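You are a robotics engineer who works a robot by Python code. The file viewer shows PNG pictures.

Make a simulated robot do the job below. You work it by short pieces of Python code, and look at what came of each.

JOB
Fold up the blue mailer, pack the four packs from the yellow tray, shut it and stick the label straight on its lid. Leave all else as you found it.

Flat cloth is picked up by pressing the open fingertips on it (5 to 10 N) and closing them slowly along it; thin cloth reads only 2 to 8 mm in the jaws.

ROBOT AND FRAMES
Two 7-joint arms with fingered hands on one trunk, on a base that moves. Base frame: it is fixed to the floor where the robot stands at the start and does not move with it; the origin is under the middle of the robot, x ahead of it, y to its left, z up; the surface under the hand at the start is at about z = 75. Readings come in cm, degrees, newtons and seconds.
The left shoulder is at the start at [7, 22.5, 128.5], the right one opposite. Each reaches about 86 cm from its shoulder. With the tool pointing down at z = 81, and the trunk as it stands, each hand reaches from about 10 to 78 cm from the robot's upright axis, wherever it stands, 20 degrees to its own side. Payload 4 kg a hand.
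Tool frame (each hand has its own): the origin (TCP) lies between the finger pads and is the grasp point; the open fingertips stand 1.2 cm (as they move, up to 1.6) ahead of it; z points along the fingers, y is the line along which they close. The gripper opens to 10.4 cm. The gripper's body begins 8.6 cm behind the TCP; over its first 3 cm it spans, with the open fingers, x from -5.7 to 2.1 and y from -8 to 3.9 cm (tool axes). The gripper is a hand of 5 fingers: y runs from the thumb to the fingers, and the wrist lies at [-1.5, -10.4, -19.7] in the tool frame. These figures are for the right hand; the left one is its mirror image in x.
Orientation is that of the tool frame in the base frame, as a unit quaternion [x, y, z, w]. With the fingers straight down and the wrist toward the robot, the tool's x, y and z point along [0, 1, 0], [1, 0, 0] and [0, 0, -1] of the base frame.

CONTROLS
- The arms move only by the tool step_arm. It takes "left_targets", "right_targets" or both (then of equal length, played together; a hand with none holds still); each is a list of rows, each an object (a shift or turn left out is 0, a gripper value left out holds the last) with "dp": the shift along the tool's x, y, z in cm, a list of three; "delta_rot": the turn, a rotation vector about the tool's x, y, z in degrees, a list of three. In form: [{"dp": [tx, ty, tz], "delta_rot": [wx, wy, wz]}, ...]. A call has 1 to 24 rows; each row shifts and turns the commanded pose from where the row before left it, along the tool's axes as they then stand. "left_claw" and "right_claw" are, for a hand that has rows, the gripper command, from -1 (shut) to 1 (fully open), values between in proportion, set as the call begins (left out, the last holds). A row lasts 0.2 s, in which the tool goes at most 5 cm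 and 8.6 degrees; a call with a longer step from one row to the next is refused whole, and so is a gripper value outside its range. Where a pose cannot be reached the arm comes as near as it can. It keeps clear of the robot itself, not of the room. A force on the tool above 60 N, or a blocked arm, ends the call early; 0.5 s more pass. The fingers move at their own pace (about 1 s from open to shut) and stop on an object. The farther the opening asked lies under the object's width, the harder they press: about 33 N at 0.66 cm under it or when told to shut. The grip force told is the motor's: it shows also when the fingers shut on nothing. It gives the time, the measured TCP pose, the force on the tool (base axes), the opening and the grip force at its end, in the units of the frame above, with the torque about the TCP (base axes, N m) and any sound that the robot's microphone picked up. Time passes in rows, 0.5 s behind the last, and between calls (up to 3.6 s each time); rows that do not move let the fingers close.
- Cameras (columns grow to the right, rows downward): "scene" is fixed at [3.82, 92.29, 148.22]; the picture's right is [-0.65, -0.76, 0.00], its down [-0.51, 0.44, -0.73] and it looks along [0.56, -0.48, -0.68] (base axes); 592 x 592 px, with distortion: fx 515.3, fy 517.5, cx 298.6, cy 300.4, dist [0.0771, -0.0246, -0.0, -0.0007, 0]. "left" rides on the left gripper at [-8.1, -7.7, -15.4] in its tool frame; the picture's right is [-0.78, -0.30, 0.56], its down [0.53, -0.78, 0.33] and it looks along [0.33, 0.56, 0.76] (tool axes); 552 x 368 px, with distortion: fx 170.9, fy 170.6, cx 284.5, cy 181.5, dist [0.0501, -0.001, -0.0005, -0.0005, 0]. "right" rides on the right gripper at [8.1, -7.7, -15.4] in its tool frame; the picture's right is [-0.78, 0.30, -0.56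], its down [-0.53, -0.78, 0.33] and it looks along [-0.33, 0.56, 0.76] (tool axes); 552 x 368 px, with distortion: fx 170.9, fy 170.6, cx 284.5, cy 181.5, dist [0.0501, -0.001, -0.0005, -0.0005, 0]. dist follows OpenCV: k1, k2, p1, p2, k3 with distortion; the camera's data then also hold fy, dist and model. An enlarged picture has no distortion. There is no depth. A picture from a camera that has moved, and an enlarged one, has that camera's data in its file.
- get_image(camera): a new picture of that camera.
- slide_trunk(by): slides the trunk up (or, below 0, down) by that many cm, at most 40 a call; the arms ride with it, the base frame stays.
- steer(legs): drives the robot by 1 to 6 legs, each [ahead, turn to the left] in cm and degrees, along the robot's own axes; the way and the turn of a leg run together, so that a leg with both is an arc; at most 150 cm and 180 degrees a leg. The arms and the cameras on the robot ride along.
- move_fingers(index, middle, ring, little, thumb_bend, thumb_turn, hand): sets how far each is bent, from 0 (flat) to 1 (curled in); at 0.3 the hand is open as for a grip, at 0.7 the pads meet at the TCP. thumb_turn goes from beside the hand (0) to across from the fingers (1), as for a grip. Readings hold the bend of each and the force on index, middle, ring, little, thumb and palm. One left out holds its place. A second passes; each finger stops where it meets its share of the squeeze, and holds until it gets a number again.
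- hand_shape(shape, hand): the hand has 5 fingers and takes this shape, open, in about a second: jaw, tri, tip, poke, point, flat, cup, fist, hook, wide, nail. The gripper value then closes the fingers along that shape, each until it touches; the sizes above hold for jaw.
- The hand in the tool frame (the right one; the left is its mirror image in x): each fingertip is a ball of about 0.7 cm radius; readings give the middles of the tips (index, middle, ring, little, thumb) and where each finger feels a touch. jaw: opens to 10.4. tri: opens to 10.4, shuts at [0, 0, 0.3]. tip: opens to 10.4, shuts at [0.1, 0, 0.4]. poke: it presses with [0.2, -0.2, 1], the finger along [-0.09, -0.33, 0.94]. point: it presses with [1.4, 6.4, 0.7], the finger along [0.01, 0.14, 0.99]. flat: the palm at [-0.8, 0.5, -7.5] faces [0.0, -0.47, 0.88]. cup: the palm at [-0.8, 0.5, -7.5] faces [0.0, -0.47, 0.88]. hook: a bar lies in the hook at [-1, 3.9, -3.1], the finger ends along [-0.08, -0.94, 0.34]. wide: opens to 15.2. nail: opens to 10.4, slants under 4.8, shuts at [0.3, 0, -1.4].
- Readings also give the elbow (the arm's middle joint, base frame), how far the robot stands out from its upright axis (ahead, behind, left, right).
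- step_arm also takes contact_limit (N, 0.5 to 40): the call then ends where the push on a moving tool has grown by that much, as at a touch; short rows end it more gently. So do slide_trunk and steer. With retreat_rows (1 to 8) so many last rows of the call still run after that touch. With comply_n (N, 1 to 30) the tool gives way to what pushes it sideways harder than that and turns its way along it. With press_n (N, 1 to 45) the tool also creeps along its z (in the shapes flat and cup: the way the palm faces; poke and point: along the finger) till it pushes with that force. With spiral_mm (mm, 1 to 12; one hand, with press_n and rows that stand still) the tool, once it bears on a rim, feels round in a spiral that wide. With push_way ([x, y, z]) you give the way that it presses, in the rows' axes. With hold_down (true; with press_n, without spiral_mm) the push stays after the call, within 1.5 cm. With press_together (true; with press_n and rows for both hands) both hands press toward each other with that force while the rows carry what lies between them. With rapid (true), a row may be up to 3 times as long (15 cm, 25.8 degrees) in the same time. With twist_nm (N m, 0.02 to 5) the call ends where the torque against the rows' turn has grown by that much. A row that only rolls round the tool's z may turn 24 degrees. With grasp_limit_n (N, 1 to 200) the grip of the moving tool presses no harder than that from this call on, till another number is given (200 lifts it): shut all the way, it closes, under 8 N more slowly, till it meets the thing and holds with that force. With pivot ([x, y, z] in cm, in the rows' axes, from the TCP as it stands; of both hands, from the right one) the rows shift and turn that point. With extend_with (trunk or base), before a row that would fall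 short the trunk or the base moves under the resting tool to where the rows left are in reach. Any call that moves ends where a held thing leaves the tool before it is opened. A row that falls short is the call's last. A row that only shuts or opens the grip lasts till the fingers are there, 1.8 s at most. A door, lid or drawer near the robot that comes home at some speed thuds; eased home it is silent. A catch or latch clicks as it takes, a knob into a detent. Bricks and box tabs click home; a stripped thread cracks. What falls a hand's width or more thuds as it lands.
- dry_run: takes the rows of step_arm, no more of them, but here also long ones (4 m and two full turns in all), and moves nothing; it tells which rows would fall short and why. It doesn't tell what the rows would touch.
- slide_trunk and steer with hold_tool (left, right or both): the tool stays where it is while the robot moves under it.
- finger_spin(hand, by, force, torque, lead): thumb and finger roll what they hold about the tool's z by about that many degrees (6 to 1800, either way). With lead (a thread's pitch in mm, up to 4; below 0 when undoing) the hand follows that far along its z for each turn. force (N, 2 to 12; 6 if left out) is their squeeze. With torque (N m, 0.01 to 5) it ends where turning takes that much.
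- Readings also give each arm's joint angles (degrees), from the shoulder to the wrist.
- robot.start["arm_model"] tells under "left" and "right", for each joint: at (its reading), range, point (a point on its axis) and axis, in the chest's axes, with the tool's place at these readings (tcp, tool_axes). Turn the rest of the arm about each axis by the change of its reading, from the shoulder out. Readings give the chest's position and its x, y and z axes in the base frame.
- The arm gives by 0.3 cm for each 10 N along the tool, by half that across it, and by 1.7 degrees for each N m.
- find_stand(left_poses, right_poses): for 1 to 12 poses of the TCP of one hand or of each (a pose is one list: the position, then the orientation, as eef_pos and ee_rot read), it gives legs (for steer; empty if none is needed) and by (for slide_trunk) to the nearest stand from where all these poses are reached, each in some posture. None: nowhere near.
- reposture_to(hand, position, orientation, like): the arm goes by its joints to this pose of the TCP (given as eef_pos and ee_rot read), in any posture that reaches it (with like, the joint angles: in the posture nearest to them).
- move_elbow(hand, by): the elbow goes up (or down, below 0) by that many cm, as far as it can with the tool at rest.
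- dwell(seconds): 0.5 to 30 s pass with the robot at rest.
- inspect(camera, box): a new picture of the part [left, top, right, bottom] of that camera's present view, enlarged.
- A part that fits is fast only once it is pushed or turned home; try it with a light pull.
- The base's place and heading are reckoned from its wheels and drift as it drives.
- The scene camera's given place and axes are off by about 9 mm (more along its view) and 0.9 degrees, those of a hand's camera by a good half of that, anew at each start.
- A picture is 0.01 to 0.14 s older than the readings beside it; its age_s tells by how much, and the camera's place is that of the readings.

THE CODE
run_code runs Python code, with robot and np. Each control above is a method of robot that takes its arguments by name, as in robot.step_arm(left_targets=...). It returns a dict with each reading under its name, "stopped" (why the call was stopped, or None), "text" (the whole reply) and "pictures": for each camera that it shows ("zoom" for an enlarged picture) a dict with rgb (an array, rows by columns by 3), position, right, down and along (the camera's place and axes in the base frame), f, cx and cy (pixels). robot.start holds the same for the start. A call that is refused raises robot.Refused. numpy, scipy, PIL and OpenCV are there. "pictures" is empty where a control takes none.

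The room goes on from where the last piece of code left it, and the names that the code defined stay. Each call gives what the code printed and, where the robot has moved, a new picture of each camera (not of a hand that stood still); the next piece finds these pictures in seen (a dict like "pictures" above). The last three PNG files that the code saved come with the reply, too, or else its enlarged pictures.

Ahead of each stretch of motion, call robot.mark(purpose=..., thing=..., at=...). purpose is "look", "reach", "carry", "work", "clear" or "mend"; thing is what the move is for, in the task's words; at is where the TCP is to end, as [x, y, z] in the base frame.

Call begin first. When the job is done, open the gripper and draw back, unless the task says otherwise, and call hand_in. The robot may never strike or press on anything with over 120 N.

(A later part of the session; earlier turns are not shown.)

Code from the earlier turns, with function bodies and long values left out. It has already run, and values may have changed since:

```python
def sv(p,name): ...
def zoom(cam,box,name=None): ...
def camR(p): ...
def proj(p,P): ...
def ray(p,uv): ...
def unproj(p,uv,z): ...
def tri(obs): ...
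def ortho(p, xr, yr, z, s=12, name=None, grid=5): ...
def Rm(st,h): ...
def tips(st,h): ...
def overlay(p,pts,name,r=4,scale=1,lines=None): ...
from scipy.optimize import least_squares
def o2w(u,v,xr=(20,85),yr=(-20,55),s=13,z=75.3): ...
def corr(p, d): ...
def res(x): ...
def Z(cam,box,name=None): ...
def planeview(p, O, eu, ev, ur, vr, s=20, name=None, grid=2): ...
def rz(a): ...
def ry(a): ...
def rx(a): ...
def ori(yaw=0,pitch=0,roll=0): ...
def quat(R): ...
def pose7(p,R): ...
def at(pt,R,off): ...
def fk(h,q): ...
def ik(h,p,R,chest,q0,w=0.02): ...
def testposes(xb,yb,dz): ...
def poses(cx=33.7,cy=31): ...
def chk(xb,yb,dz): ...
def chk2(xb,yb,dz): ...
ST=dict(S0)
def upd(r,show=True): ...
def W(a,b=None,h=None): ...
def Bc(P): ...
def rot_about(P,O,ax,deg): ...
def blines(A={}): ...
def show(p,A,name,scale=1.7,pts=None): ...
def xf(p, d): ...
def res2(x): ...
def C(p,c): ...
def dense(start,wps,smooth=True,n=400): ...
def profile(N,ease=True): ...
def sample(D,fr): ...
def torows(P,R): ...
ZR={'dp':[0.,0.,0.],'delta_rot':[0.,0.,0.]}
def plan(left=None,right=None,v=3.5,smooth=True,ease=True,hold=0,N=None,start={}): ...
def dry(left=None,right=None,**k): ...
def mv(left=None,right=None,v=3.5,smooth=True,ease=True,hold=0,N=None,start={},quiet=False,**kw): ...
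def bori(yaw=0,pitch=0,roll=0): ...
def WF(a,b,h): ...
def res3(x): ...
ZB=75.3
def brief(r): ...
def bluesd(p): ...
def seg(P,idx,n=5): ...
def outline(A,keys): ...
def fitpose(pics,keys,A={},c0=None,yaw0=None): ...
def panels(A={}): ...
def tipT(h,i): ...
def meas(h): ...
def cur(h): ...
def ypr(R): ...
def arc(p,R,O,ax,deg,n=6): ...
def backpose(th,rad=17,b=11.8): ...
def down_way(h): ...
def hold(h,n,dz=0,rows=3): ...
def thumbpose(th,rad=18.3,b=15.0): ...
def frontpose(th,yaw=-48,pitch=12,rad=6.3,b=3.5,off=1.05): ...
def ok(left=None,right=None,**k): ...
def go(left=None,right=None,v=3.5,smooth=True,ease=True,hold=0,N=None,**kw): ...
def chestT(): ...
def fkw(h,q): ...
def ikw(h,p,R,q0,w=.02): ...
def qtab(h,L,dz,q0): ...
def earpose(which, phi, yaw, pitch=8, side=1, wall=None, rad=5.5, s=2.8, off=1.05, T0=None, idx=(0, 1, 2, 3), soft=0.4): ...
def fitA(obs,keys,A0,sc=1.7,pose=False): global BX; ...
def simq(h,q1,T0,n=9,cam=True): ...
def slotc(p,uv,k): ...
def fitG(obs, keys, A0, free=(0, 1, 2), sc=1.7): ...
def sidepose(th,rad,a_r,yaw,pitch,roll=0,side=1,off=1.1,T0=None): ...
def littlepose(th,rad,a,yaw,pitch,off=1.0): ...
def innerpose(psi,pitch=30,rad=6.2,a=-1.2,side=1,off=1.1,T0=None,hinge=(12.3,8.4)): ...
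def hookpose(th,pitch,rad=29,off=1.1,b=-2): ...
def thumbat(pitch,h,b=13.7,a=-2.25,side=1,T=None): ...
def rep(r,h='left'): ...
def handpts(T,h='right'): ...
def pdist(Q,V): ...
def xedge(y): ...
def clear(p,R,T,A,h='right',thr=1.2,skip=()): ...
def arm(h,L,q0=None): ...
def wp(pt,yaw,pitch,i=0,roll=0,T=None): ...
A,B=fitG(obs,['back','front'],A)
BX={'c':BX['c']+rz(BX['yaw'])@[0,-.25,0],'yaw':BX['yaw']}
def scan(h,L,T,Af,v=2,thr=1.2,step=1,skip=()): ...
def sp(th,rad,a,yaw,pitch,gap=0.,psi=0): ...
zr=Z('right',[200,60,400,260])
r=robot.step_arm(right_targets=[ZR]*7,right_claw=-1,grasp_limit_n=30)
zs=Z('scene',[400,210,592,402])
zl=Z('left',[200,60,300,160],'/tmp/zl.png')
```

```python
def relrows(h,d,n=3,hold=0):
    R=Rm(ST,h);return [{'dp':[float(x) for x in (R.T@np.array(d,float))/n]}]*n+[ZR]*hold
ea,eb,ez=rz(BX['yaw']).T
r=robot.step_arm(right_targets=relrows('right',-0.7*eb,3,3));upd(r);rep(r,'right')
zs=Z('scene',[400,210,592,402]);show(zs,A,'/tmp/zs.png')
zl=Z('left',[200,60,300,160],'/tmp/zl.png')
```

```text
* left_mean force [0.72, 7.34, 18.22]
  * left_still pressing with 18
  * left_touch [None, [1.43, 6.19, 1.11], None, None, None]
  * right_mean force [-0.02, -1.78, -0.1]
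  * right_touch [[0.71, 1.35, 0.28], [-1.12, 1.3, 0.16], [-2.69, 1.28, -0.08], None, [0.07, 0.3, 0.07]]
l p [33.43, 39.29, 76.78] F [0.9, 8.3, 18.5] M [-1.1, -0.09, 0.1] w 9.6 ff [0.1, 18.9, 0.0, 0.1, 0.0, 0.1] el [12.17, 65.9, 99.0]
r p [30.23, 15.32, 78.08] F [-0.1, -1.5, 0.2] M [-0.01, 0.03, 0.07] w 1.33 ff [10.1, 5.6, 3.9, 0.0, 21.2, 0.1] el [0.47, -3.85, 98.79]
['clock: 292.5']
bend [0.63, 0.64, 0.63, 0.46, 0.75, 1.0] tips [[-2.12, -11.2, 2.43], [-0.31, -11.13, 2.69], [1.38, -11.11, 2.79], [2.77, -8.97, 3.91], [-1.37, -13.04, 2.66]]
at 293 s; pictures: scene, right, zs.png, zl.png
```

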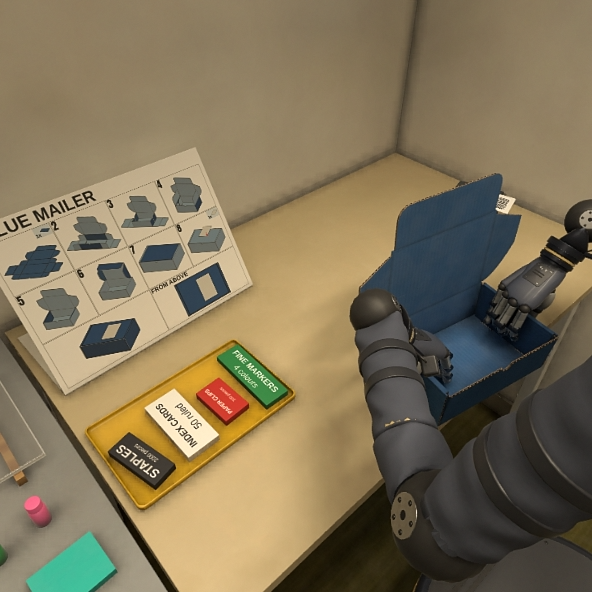

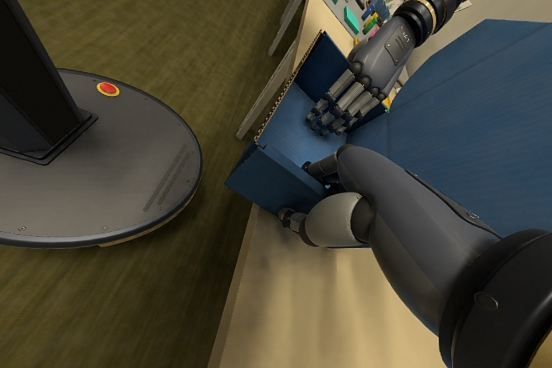

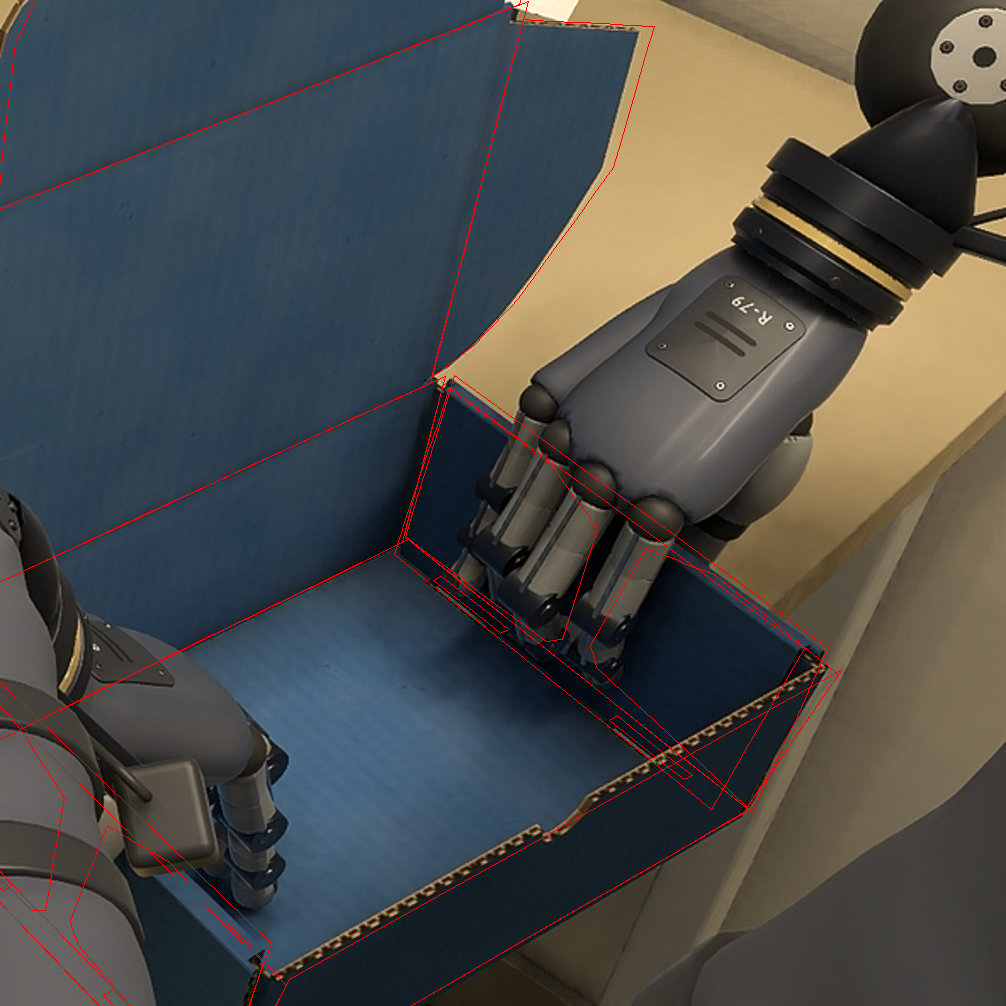

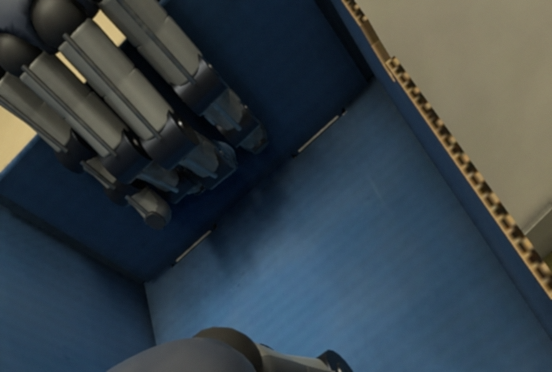

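```python
r=robot.step_arm(right_targets=relrows('right',[0,0,-1.0],3,0),contact_limit=22);upd(r);rep(r,'right')
r=robot.step_arm(right_targets=[ZR]*5,right_claw=-1,grasp_limit_n=3);upd(r);rep(r,'right')
zs=Z('scene',[400,210,592,402]);show(zs,A,'/tmp/zs.png')
zl=Z('left',[200,60,300,160],'/tmp/zl.png')
```

```text
* left_still pressing with 18
  * left_touch [None, [1.53, 6.21, 1.04], None, None, None]
  * right_touch [[0.54, 1.35, 0.24], [-1.08, 1.3, 0.11], [-2.66, 1.28, -0.14], None, [-0.08, 0.42, 0.13]]
l p [33.35, 39.19, 76.74] F [1.4, 7.2, 18.0] M [-1.0, -0.12, 0.14] w 9.6 ff [0.0, 17.5, 0.1, 0.1, 0.1, 0.1] el [12.25, 66.02, 98.86]
r p [30.25, 15.44, 77.91] F [-3.9, -6.4, 18.6] M [0.14, -0.05, 0.13] w 1.36 ff [14.1, 6.3, 3.4, 0.0, 30.7, 0.1] el [0.47, -3.85, 98.79]
['clock: 296.4']
bend [0.63, 0.63, 0.62, 0.46, 0.75, 1.0] tips [[-1.89, -11.05, 2.32], [-0.32, -11.0, 2.54], [1.37, -10.98, 2.65], [2.76, -8.74, 3.74], [-1.37, -12.92, 2.49]]
  * left_mean force [1.52, 6.74, 17.2]
  * left_still pressing with 18
  * left_touch [None, [1.53, 6.23, 1.03], None, None, None]
  * right_mean force [-1.94, -3.98, 9.65]
  * right_touch [[0.57, 1.29, 0.38], None, [-2.74, 1.28, 0.0], None, [0.02, 0.27, 0.2]]
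  * heard click, click
l p [33.46, 39.23, 76.71] F [0.7, 6.8, 17.7] M [-0.99, -0.07, 0.14] w 9.59 ff [0.2, 17.3, 0.0, 0.1, 0.0, 0.0] el [12.28, 65.88, 98.7]
r p [30.39, 15.4, 77.28] F [0.3, -0.6, 0.2] M [0.03, -0.03, 0.01] w 1.23 ff [0.3, 0.1, 0.4, 0.0, 1.5, 0.0] el [0.22, -3.45, 98.57]
['clock: 297.9', 'heard: click, click']
bend [0.61, 0.59, 0.61, 0.46, 0.75, 1.0] tips [[-1.81, -10.91, 1.55], [-0.1, -10.63, 1.54], [1.52, -10.9, 2.0], [2.97, -8.89, 3.12], [-1.17, -13.22, 1.76]]
at 299 s; pictures: scene, right, zs.png, zl.png
```

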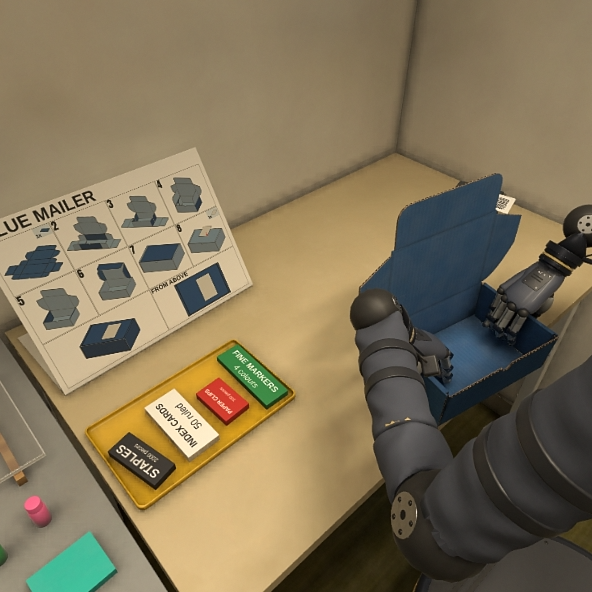

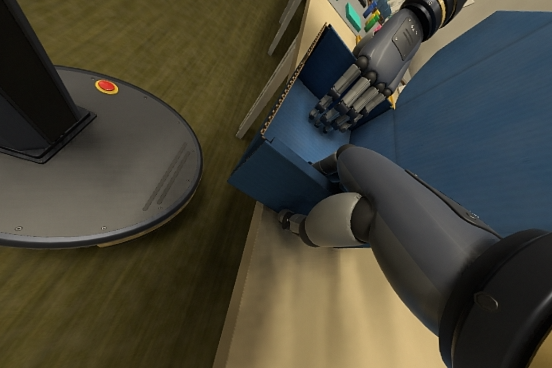

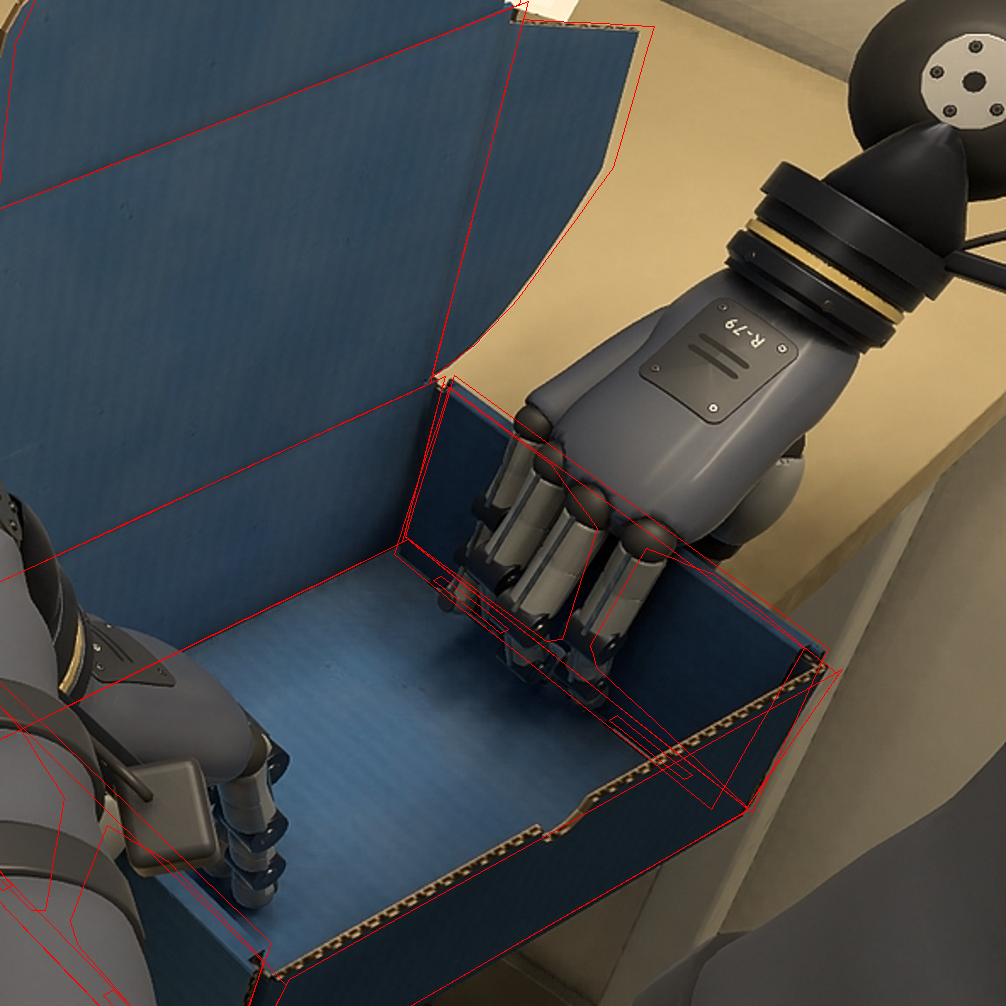

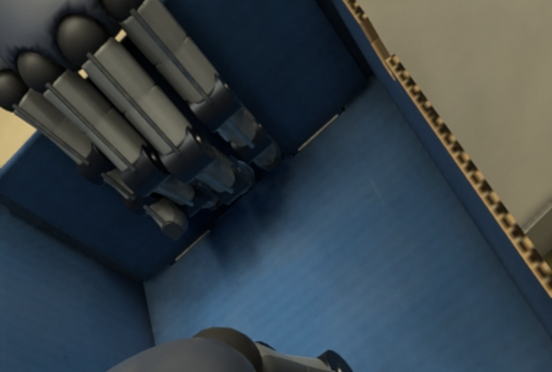

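```python
zl=Z('left',[245,80,275,105],'/tmp/zl.png')
zr=Z('right',[335,85,395,135],'/tmp/zr.png')
zs=Z('scene',[80,330,300,515],'/tmp/zs.png')
```

```text
at 301 s; pictures: zl.png, zr.png, zs.png
```

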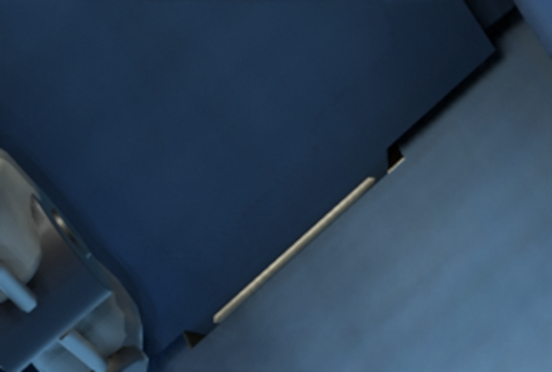

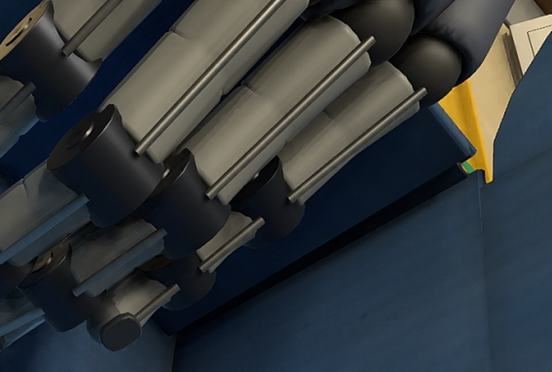

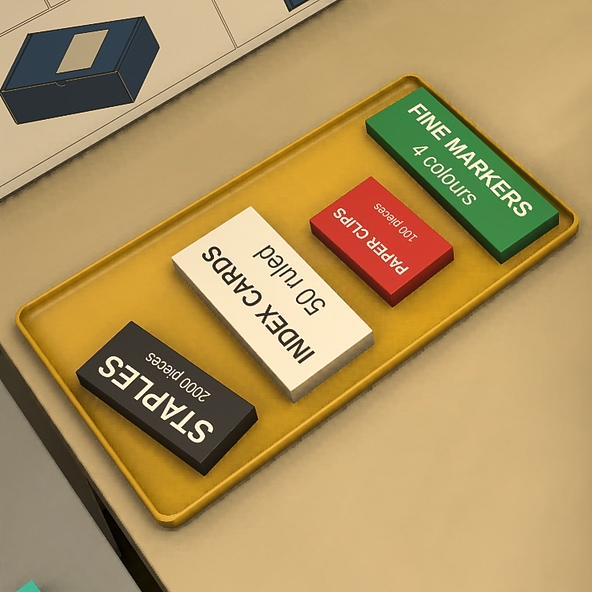

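```python
ztray=zs
PK={'markers':([(366,122),(421,86),(559,208),(501,249)],{0:(366,135),2:(558,224),3:(501,263)}),
'clips':([(310,220),(372,177),(455,248),(392,292)],{0:(311,233),2:(453,262),3:(393,306)}),
'cards':([(171,257),(250,207),(374,332),(292,388)],{0:(173,271),2:(374,345),3:(294,401)}),
'staples':([(75,372),(132,321),(258,407),(202,461)],{0:(79,387),2:(258,421),3:(204,475)})}
def cub(x,z0=75.3):
    cx,cy,yw,L,Wd,H=x;c=np.array([[1,1],[1,-1],[-1,-1],[-1,1]])*[L/2,Wd/2];c=c@rz(yw)[:2,:2].T+[cx,cy]
    return np.c_[c,np.full(4,z0+H)],np.c_[c,np.full(4,z0)]
PX={}
for k,(t,b) in PK.items():
    c0=np.array([unproj(zs,u,77.5).ravel() for u in t]).mean(0)
    f=lambda x:np.r_[(proj(zs,cub(x)[0])-t).ravel(),(proj(zs,cub(x)[1][list(b)])-list(b.values())).ravel()]
    s=least_squares(f,[c0[0],c0[1],0,10,5,2]);PX[k]=s.x;print(k,np.round(s.x,2),np.round(np.abs(s.fun).max(),1));print(np.round(cub(s.x)[0][:,:2],1).tolist())
for uv in [(410,74),(580,225),(170,527),(15,318),(300,455),(450,322),(500,140),(90,425)]: print(uv,np.round(unproj(zs,uv,76.5),1))
z2=Z('scene',[240,360,305,425],'/tmp/z2.png');z3=Z('scene',[85,440,165,520],'/tmp/z3.png');z4=Z('scene',[200,330,265,395],'/tmp/z4.png')
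```

```text
markers [54.85 59.63  2.85 14.4   4.75  1.46] 1.2
[[61.9, 62.4], [62.2, 57.6], [47.8, 56.9], [47.5, 61.6]]
clips [53.38 66.66  5.99  8.05  4.9   1.34] 2.3
[[57.1, 69.5], [57.6, 64.6], [49.6, 63.8], [49.1, 68.7]]
cards [53.9  74.31  4.58 12.85  5.7   1.3 ] 2.3
[[60.1, 77.7], [60.5, 72.0], [47.7, 71.0], [47.3, 76.6]]
staples [51.88 82.21 16.75 10.11  4.18  1.39] 2.7
[[56.1, 85.7], [57.3, 81.7], [47.6, 78.8], [46.4, 82.8]]
(410, 74) [[63.9 57.4 76.5]]
(580, 225) [[46.  56.5 76.5]]
(170, 527) [[44.3 85.7 76.5]]
(15, 318) [[62.  86.9 76.5]]
(300, 455) [[43.6 78.3 76.5]]
(450, 322) [[45.4 67.  76.5]]
(500, 140) [[54.9 56.2 76.5]]
(90, 425) [[52.6 86.4 76.5]]
at 304 s; pictures: z2.png, z3.png, z4.png
```

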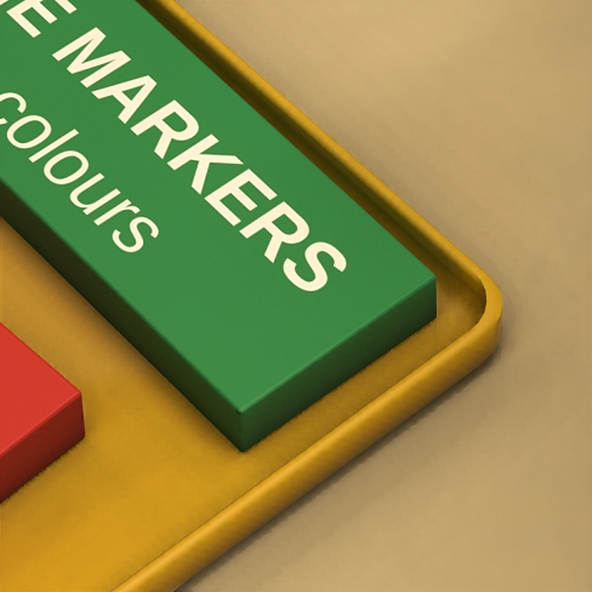

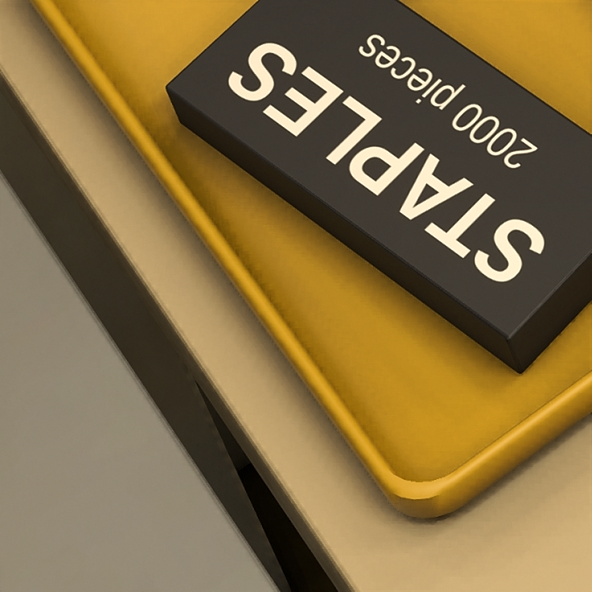

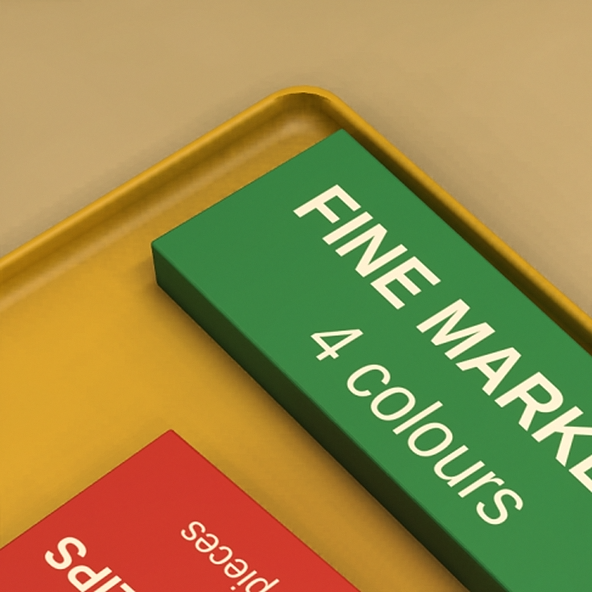

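```python
BX={'c':BX['c']+rz(BX['yaw'])@[0,.3,0],'yaw':BX['yaw']}
A.update(iR=180,oR=90,front=85.5)
def fresh(): upd(robot.dwell(seconds=0.5),False)
pl=W(-1.2,12.2,2.9);Rl=bori(-91,0)
robot.mark(purpose='reach',thing='blue mailer (left wall, to slide the box onto the table)',at=[float(v) for v in pl])
p,R=cur('left');pm,_=meas('left');print(p,pm)
r=go(left=[(pm+[0,0,.9],bori(-93,-2,-2)),(pl,Rl)],N=4,hold=5,left_claw=-1,grasp_limit_n=9);rep(r)
r=robot.step_arm(right_targets=[ZR]*2,right_claw=-1,grasp_limit_n=9);upd(r)
zs=Z('scene',[370,160,592,440]);show(zs,A,'/tmp/zs.png')
```

```text
[33.16 39.2  75.82] [33.46 39.23 76.71]
  * left_mean force [-0.1, -0.03, 0.11]
  * right_mean force [-0.36, 0.36, 1.03]
  * right_touch [[0.58, 1.28, 0.47], None, [-2.84, 1.3, 0.01], None, [-0.02, 0.43, 0.17]]
l p [34.05, 40.37, 78.21] F [0.7, -0.8, 0.2] M [0.02, 0.0, 0.0] w 3.76 ff [0.1, 0.1, 0.0, 0.0, 0.0, 0.1] el [11.63, 67.33, 99.09]
r p [30.23, 15.41, 76.99] F [-0.6, 0.1, 2.4] M [0.01, -0.02, 0.0] w 1.1 ff [1.2, 0.0, 0.6, 0.0, 1.3, 0.1] el [0.22, -3.45, 98.57]
['clock: 306.8']
bend [0.61, 0.56, 0.56, 0.3, 0.53, 1.0] tips [[-1.81, 10.28, 2.49], [-0.15, 9.6, 2.52], [1.51, 9.49, 2.88], [3.12, 6.37, 4.74], [-1.07, 14.96, 2.67]]
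  * left_mean force [-0.17, -0.67, 0.22]
  * left_touch [[-0.68, 0.36, 0.4], None, [2.71, 0.31, 0.01], None, [0.08, -0.57, 0.27]]
  * right_mean force [0.0, 0.62, 0.43]
  * right_touch [[0.65, 1.38, 0.39], [-1.15, 1.38, 0.45], [-2.81, 1.44, -0.01], None, [0.02, 0.37, 0.18]]
l p [34.06, 40.38, 78.21] F [-0.4, -0.1, 1.1] M [-0.01, -0.01, -0.06] w 0.79 ff [0.5, 0.4, 0.9, 0.0, 1.4, 0.1] el [11.63, 67.33, 99.09]
r p [30.09, 15.4, 77.04] F [0.6, 1.5, -1.0] M [0.02, -0.02, 0.04] w 1.11 ff [4.1, 1.3, 2.0, 0.0, 6.6, 0.0] el [0.18, -3.24, 98.91]
at 308 s; pictures: scene, left, zs.png
```

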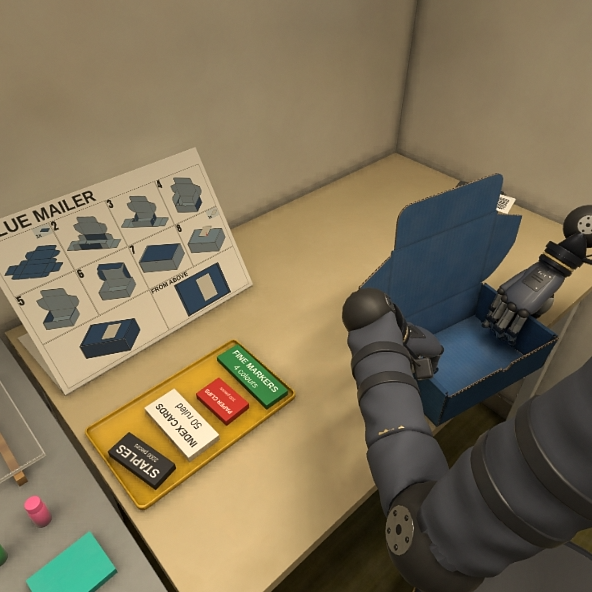

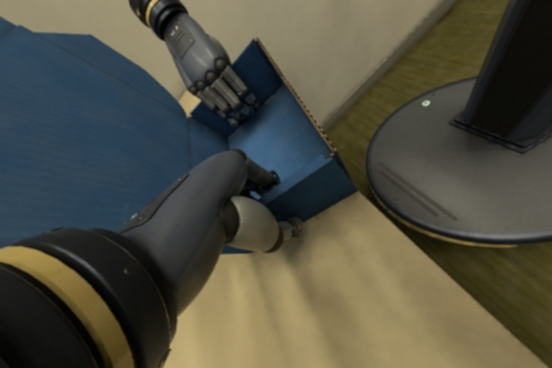

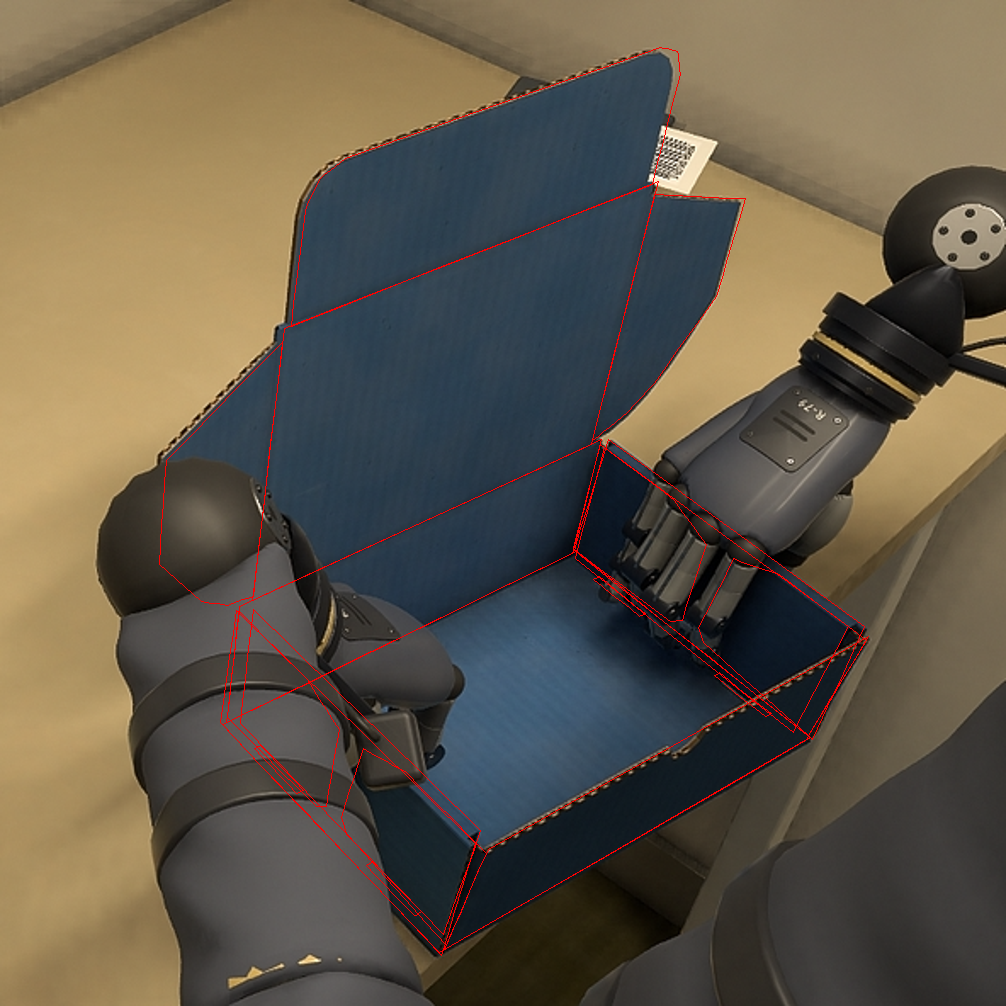

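```python
B0=dict(BX);B1={'c':np.array([38.5,27.3,ZB]),'yaw':2.0}
def rigid(h,t):
    p,R=meas(h);c=B0['c']+(B1['c']-B0['c'])*t;Q=rz((B1['yaw']-B0['yaw'])*t);return c+Q@(p-B0['c'])+[0,0,.15*t],Q@R
lp=[rigid('left',t) for t in(.33,.66,1)];rp=[rigid('right',t) for t in(.33,.66,1)]
robot.mark(purpose='carry',thing='blue mailer (slide it fully onto the table)',at=[float(v) for v in rp[-1][0]])
r=go(lp,rp,v=1.6,start={'left':meas('left'),'right':meas('right')},hold=1)
BX=dict(B1);print(np.round(Bc(tips(ST,'left')),1),np.round(Bc(tips(ST,'right')),1),Bc(ST['left_eef_pos']),Bc(ST['right_eef_pos']))
zs=Z('scene',[340,150,592,440]);show(zs,A,'/tmp/zs.png')
```

```text
* left_touch [[-0.61, 0.4, 0.33], [1.1, 0.25, 0.27], [2.62, 0.31, 0.12], None, [-0.05, -0.64, 0.15]]
  * right_touch [[0.6, 1.34, 0.42], [-1.16, 1.42, 0.4], [-2.82, 1.39, -0.01], None, [0.05, 0.33, 0.2]]
l p [37.0, 39.48, 78.4] F [-0.2, -2.4, 0.0] M [-0.05, 0.0, -0.03] w 0.8 ff [4.2, 1.4, 2.2, 0.0, 6.2, 0.1] el [11.9, 66.08, 99.18]
r p [37.5, 14.17, 77.19] F [-0.9, 1.9, -0.2] M [-0.01, -0.01, 0.06] w 1.12 ff [4.2, 1.4, 2.3, 0.0, 6.5, 0.0] el [9.04, -3.05, 98.94]
[[-1.6 11.4  2.6]
 [ 0.  11.3  2.8]
 [ 1.6 11.5  3. ]
 [ 3.2  8.2  4.2]
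 [-1.  13.4  2.9]] [[ -2.  -11.2   1.5]
 [ -0.4 -11.1   1.4]
 [  1.3 -11.2   1.9]
 [  2.8  -9.    3.1]
 [ -1.5 -13.2   1.7]] [-1.07 12.22  3.1 ] [ -1.46 -13.09   1.89]
at 310 s; pictures: scene, right, left, zs.png
```

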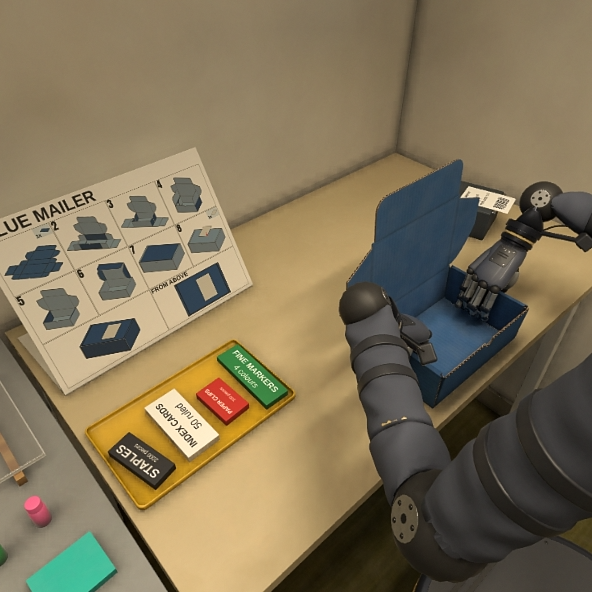

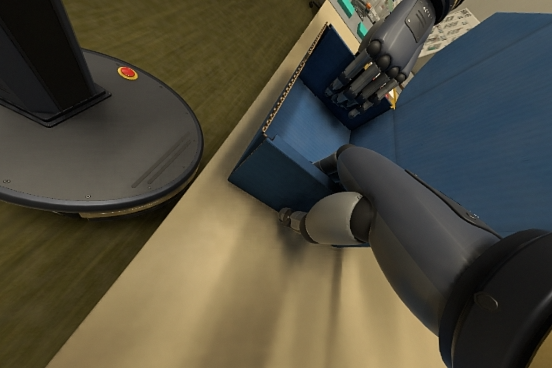

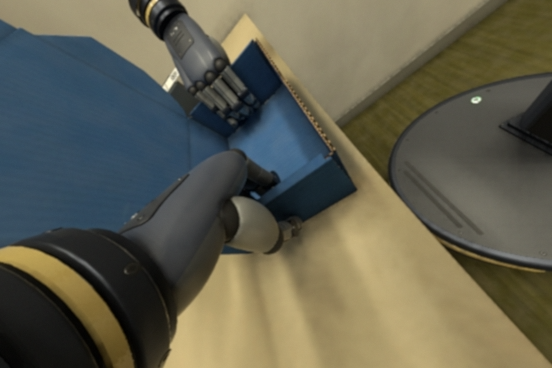

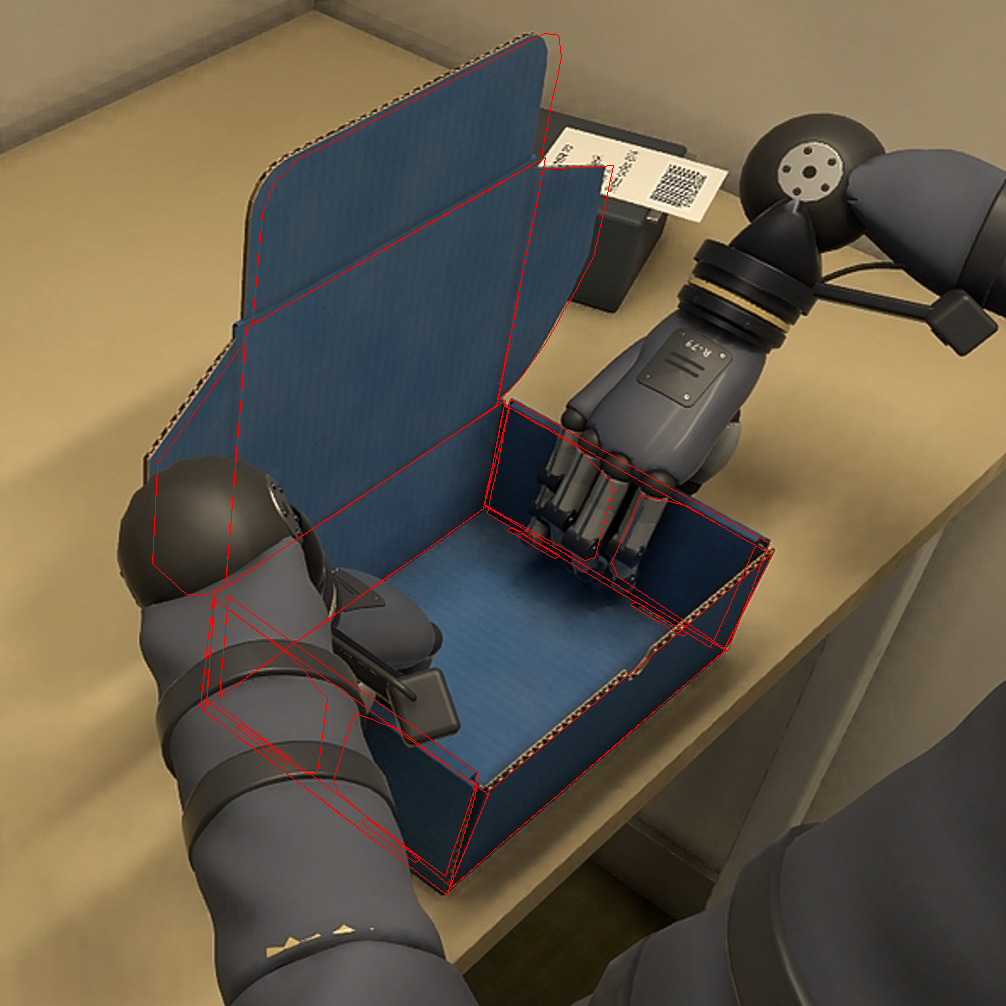

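```python
robot.mark(purpose='work',thing='blue mailer (press both side tops home)',at=[float(v) for v in W(-1.2,13,1.2)])
upd(robot.hand_shape(shape='wide',hand='left'),False)
r=mv([(W(-1.2,13.0,1.9),bori(-90,0))],[(W(-1.4,-13.0,1.8),bori(90,0))],N=3,hold=1,right_claw=1,grasp_limit_n=200,start={'left':meas('left'),'right':meas('right')},quiet=True)
r=robot.step_arm(left_targets=[ZR]*8,right_targets=[ZR]*8,press_n=20,hold_down=True);upd(r);rep(r);rep(r,'right')
print(Bc(ST['left_eef_pos']),Bc(ST['right_eef_pos']))
zs=Z('scene',[380,240,540,410],'/tmp/zs.png')
zl=Z('left',[200,50,300,150],'/tmp/zl.png')
zr=Z('right',[290,30,410,130],'/tmp/zr.png')
```

```text
* left_mean force [0.29, -0.73, 8.77]
  * left_still pressing with 20
  * right_mean force [0.55, 1.18, 8.71]
  * right_still pressing with 20
l p [37.07, 39.92, 75.22] F [1.4, -3.0, 17.0] M [0.15, -0.42, -0.01] w 15.23 ff [0.0, 0.1, 0.0, 0.1, 0.1, 16.9] el [10.93, 65.85, 98.57]
r p [37.72, 14.48, 75.44] F [0.0, 3.0, 18.2] M [-0.09, -0.53, 0.02] w 15.19 ff [0.0, 0.0, 0.0, 0.1, 0.1, 16.5] el [9.02, -2.15, 98.71]
['clock: 314.5']
bend [0.14, 0.16, 0.12, 0.0, 0.0, 1.0] tips [[-1.67, 4.41, 1.32], [0.06, 4.39, 1.37], [1.68, 4.29, 1.77], [3.56, 4.87, 3.89], [-1.1, 21.09, 1.3]]
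['clock: 314.5']
bend [0.14, 0.16, 0.13, 0.0, 0.0, 1.0] tips [[-1.93, -4.47, 1.69], [-0.06, -4.51, 1.48], [1.55, -4.51, 1.94], [3.29, -5.05, 4.06], [-1.25, -21.06, 1.63]]
[-0.99 12.66 -0.08] [ -1.23 -12.78   0.14]
at 314 s; pictures: scene, right, left, zs.png, zl.png, zr.png
```

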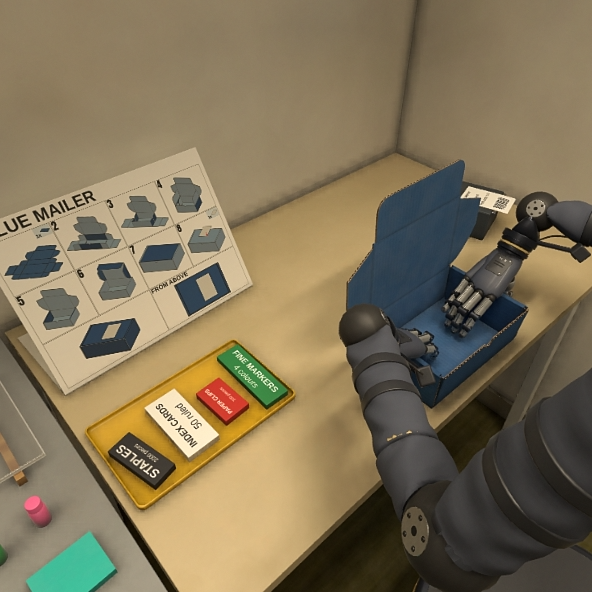

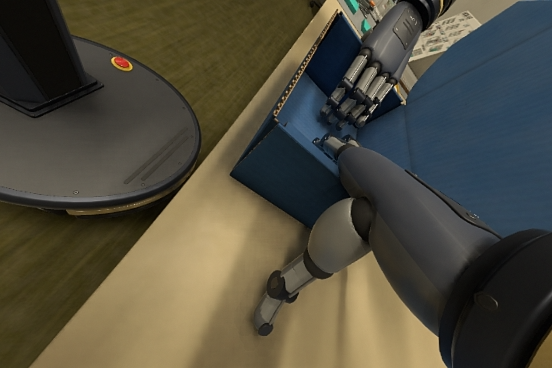

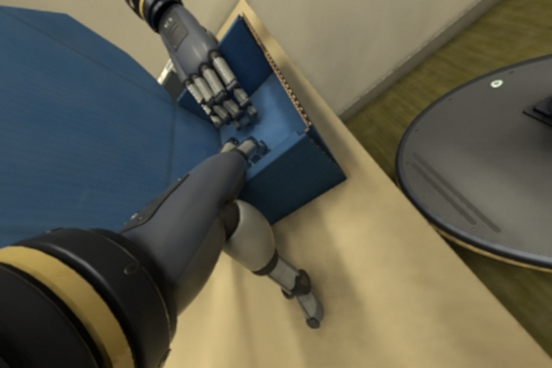

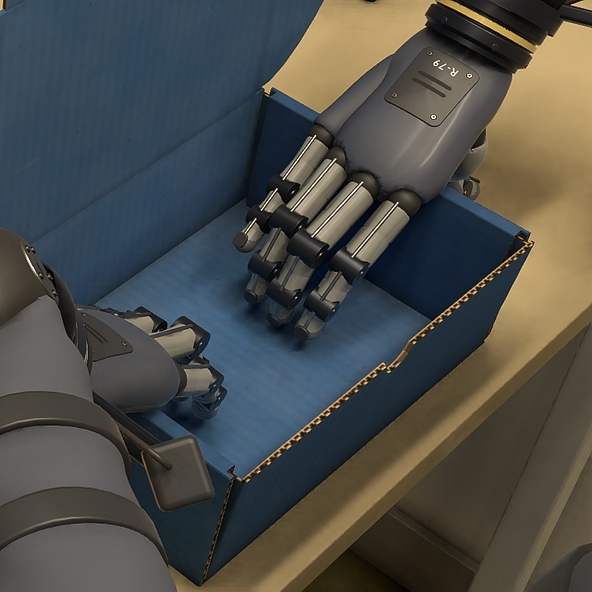

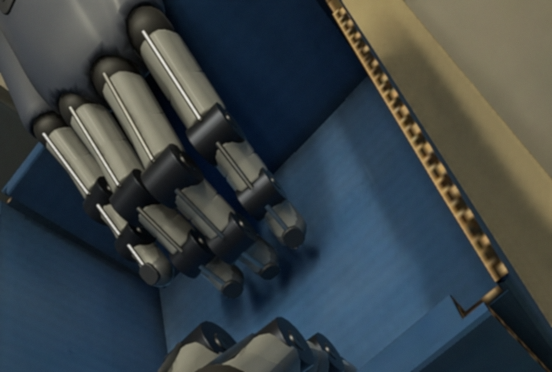

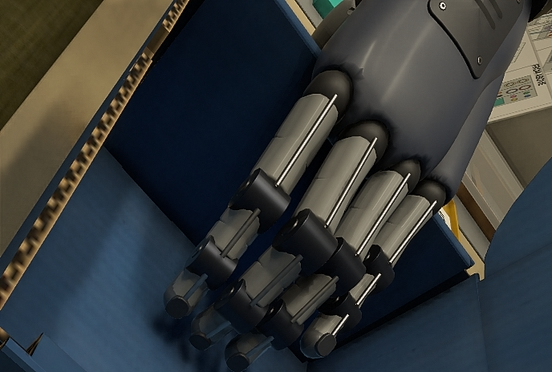

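```python
zs=Z('scene',[340,150,592,440]);sv(zs,'/tmp/zs0.png')
WD=np.array(ST['right_fingertips']);WL=np.array(ST['left_fingertips'])
show(zs,A,'/tmp/zs.png')
zr=Z('right',[200,40,552,275]);show(zr,A,'/tmp/zr.png')
def wingpose(phi,yaw,pitch=4,side=-1,lid=88,rad=5.6,r=7.,off=1.05,T0=None,soft=.4):
    T0=(WD if side<0 else WL) if T0 is None else T0
    wl=np.radians(lid);f=np.radians(phi);bw=np.radians(A['back'])
    up=np.array([np.cos(wl),0,np.sin(wl)]);inw=np.array([-np.sin(wl),0,np.cos(wl)]);out=np.array([0,side,0.])
    d=out*np.cos(f)+inw*np.sin(f);n=out*np.sin(f)-inw*np.cos(f)
    T=(T0[:4]-T0[1])@ori(yaw,pitch).T;w=np.exp(-(T@n-(T@n).min())/soft);w/=w.sum()
    m=np.array([8.1+8.15*np.cos(bw),side*11.43,8.15])+up*(r-w@(T@up))+d*(rad-w@(T@d))+n*(off-(T@n).min())
    R=bori(yaw,pitch);return at(W(m),R,T0[1]),R
```

```text
at 314 s; pictures: zs0.png, zs.png, zr.png
```

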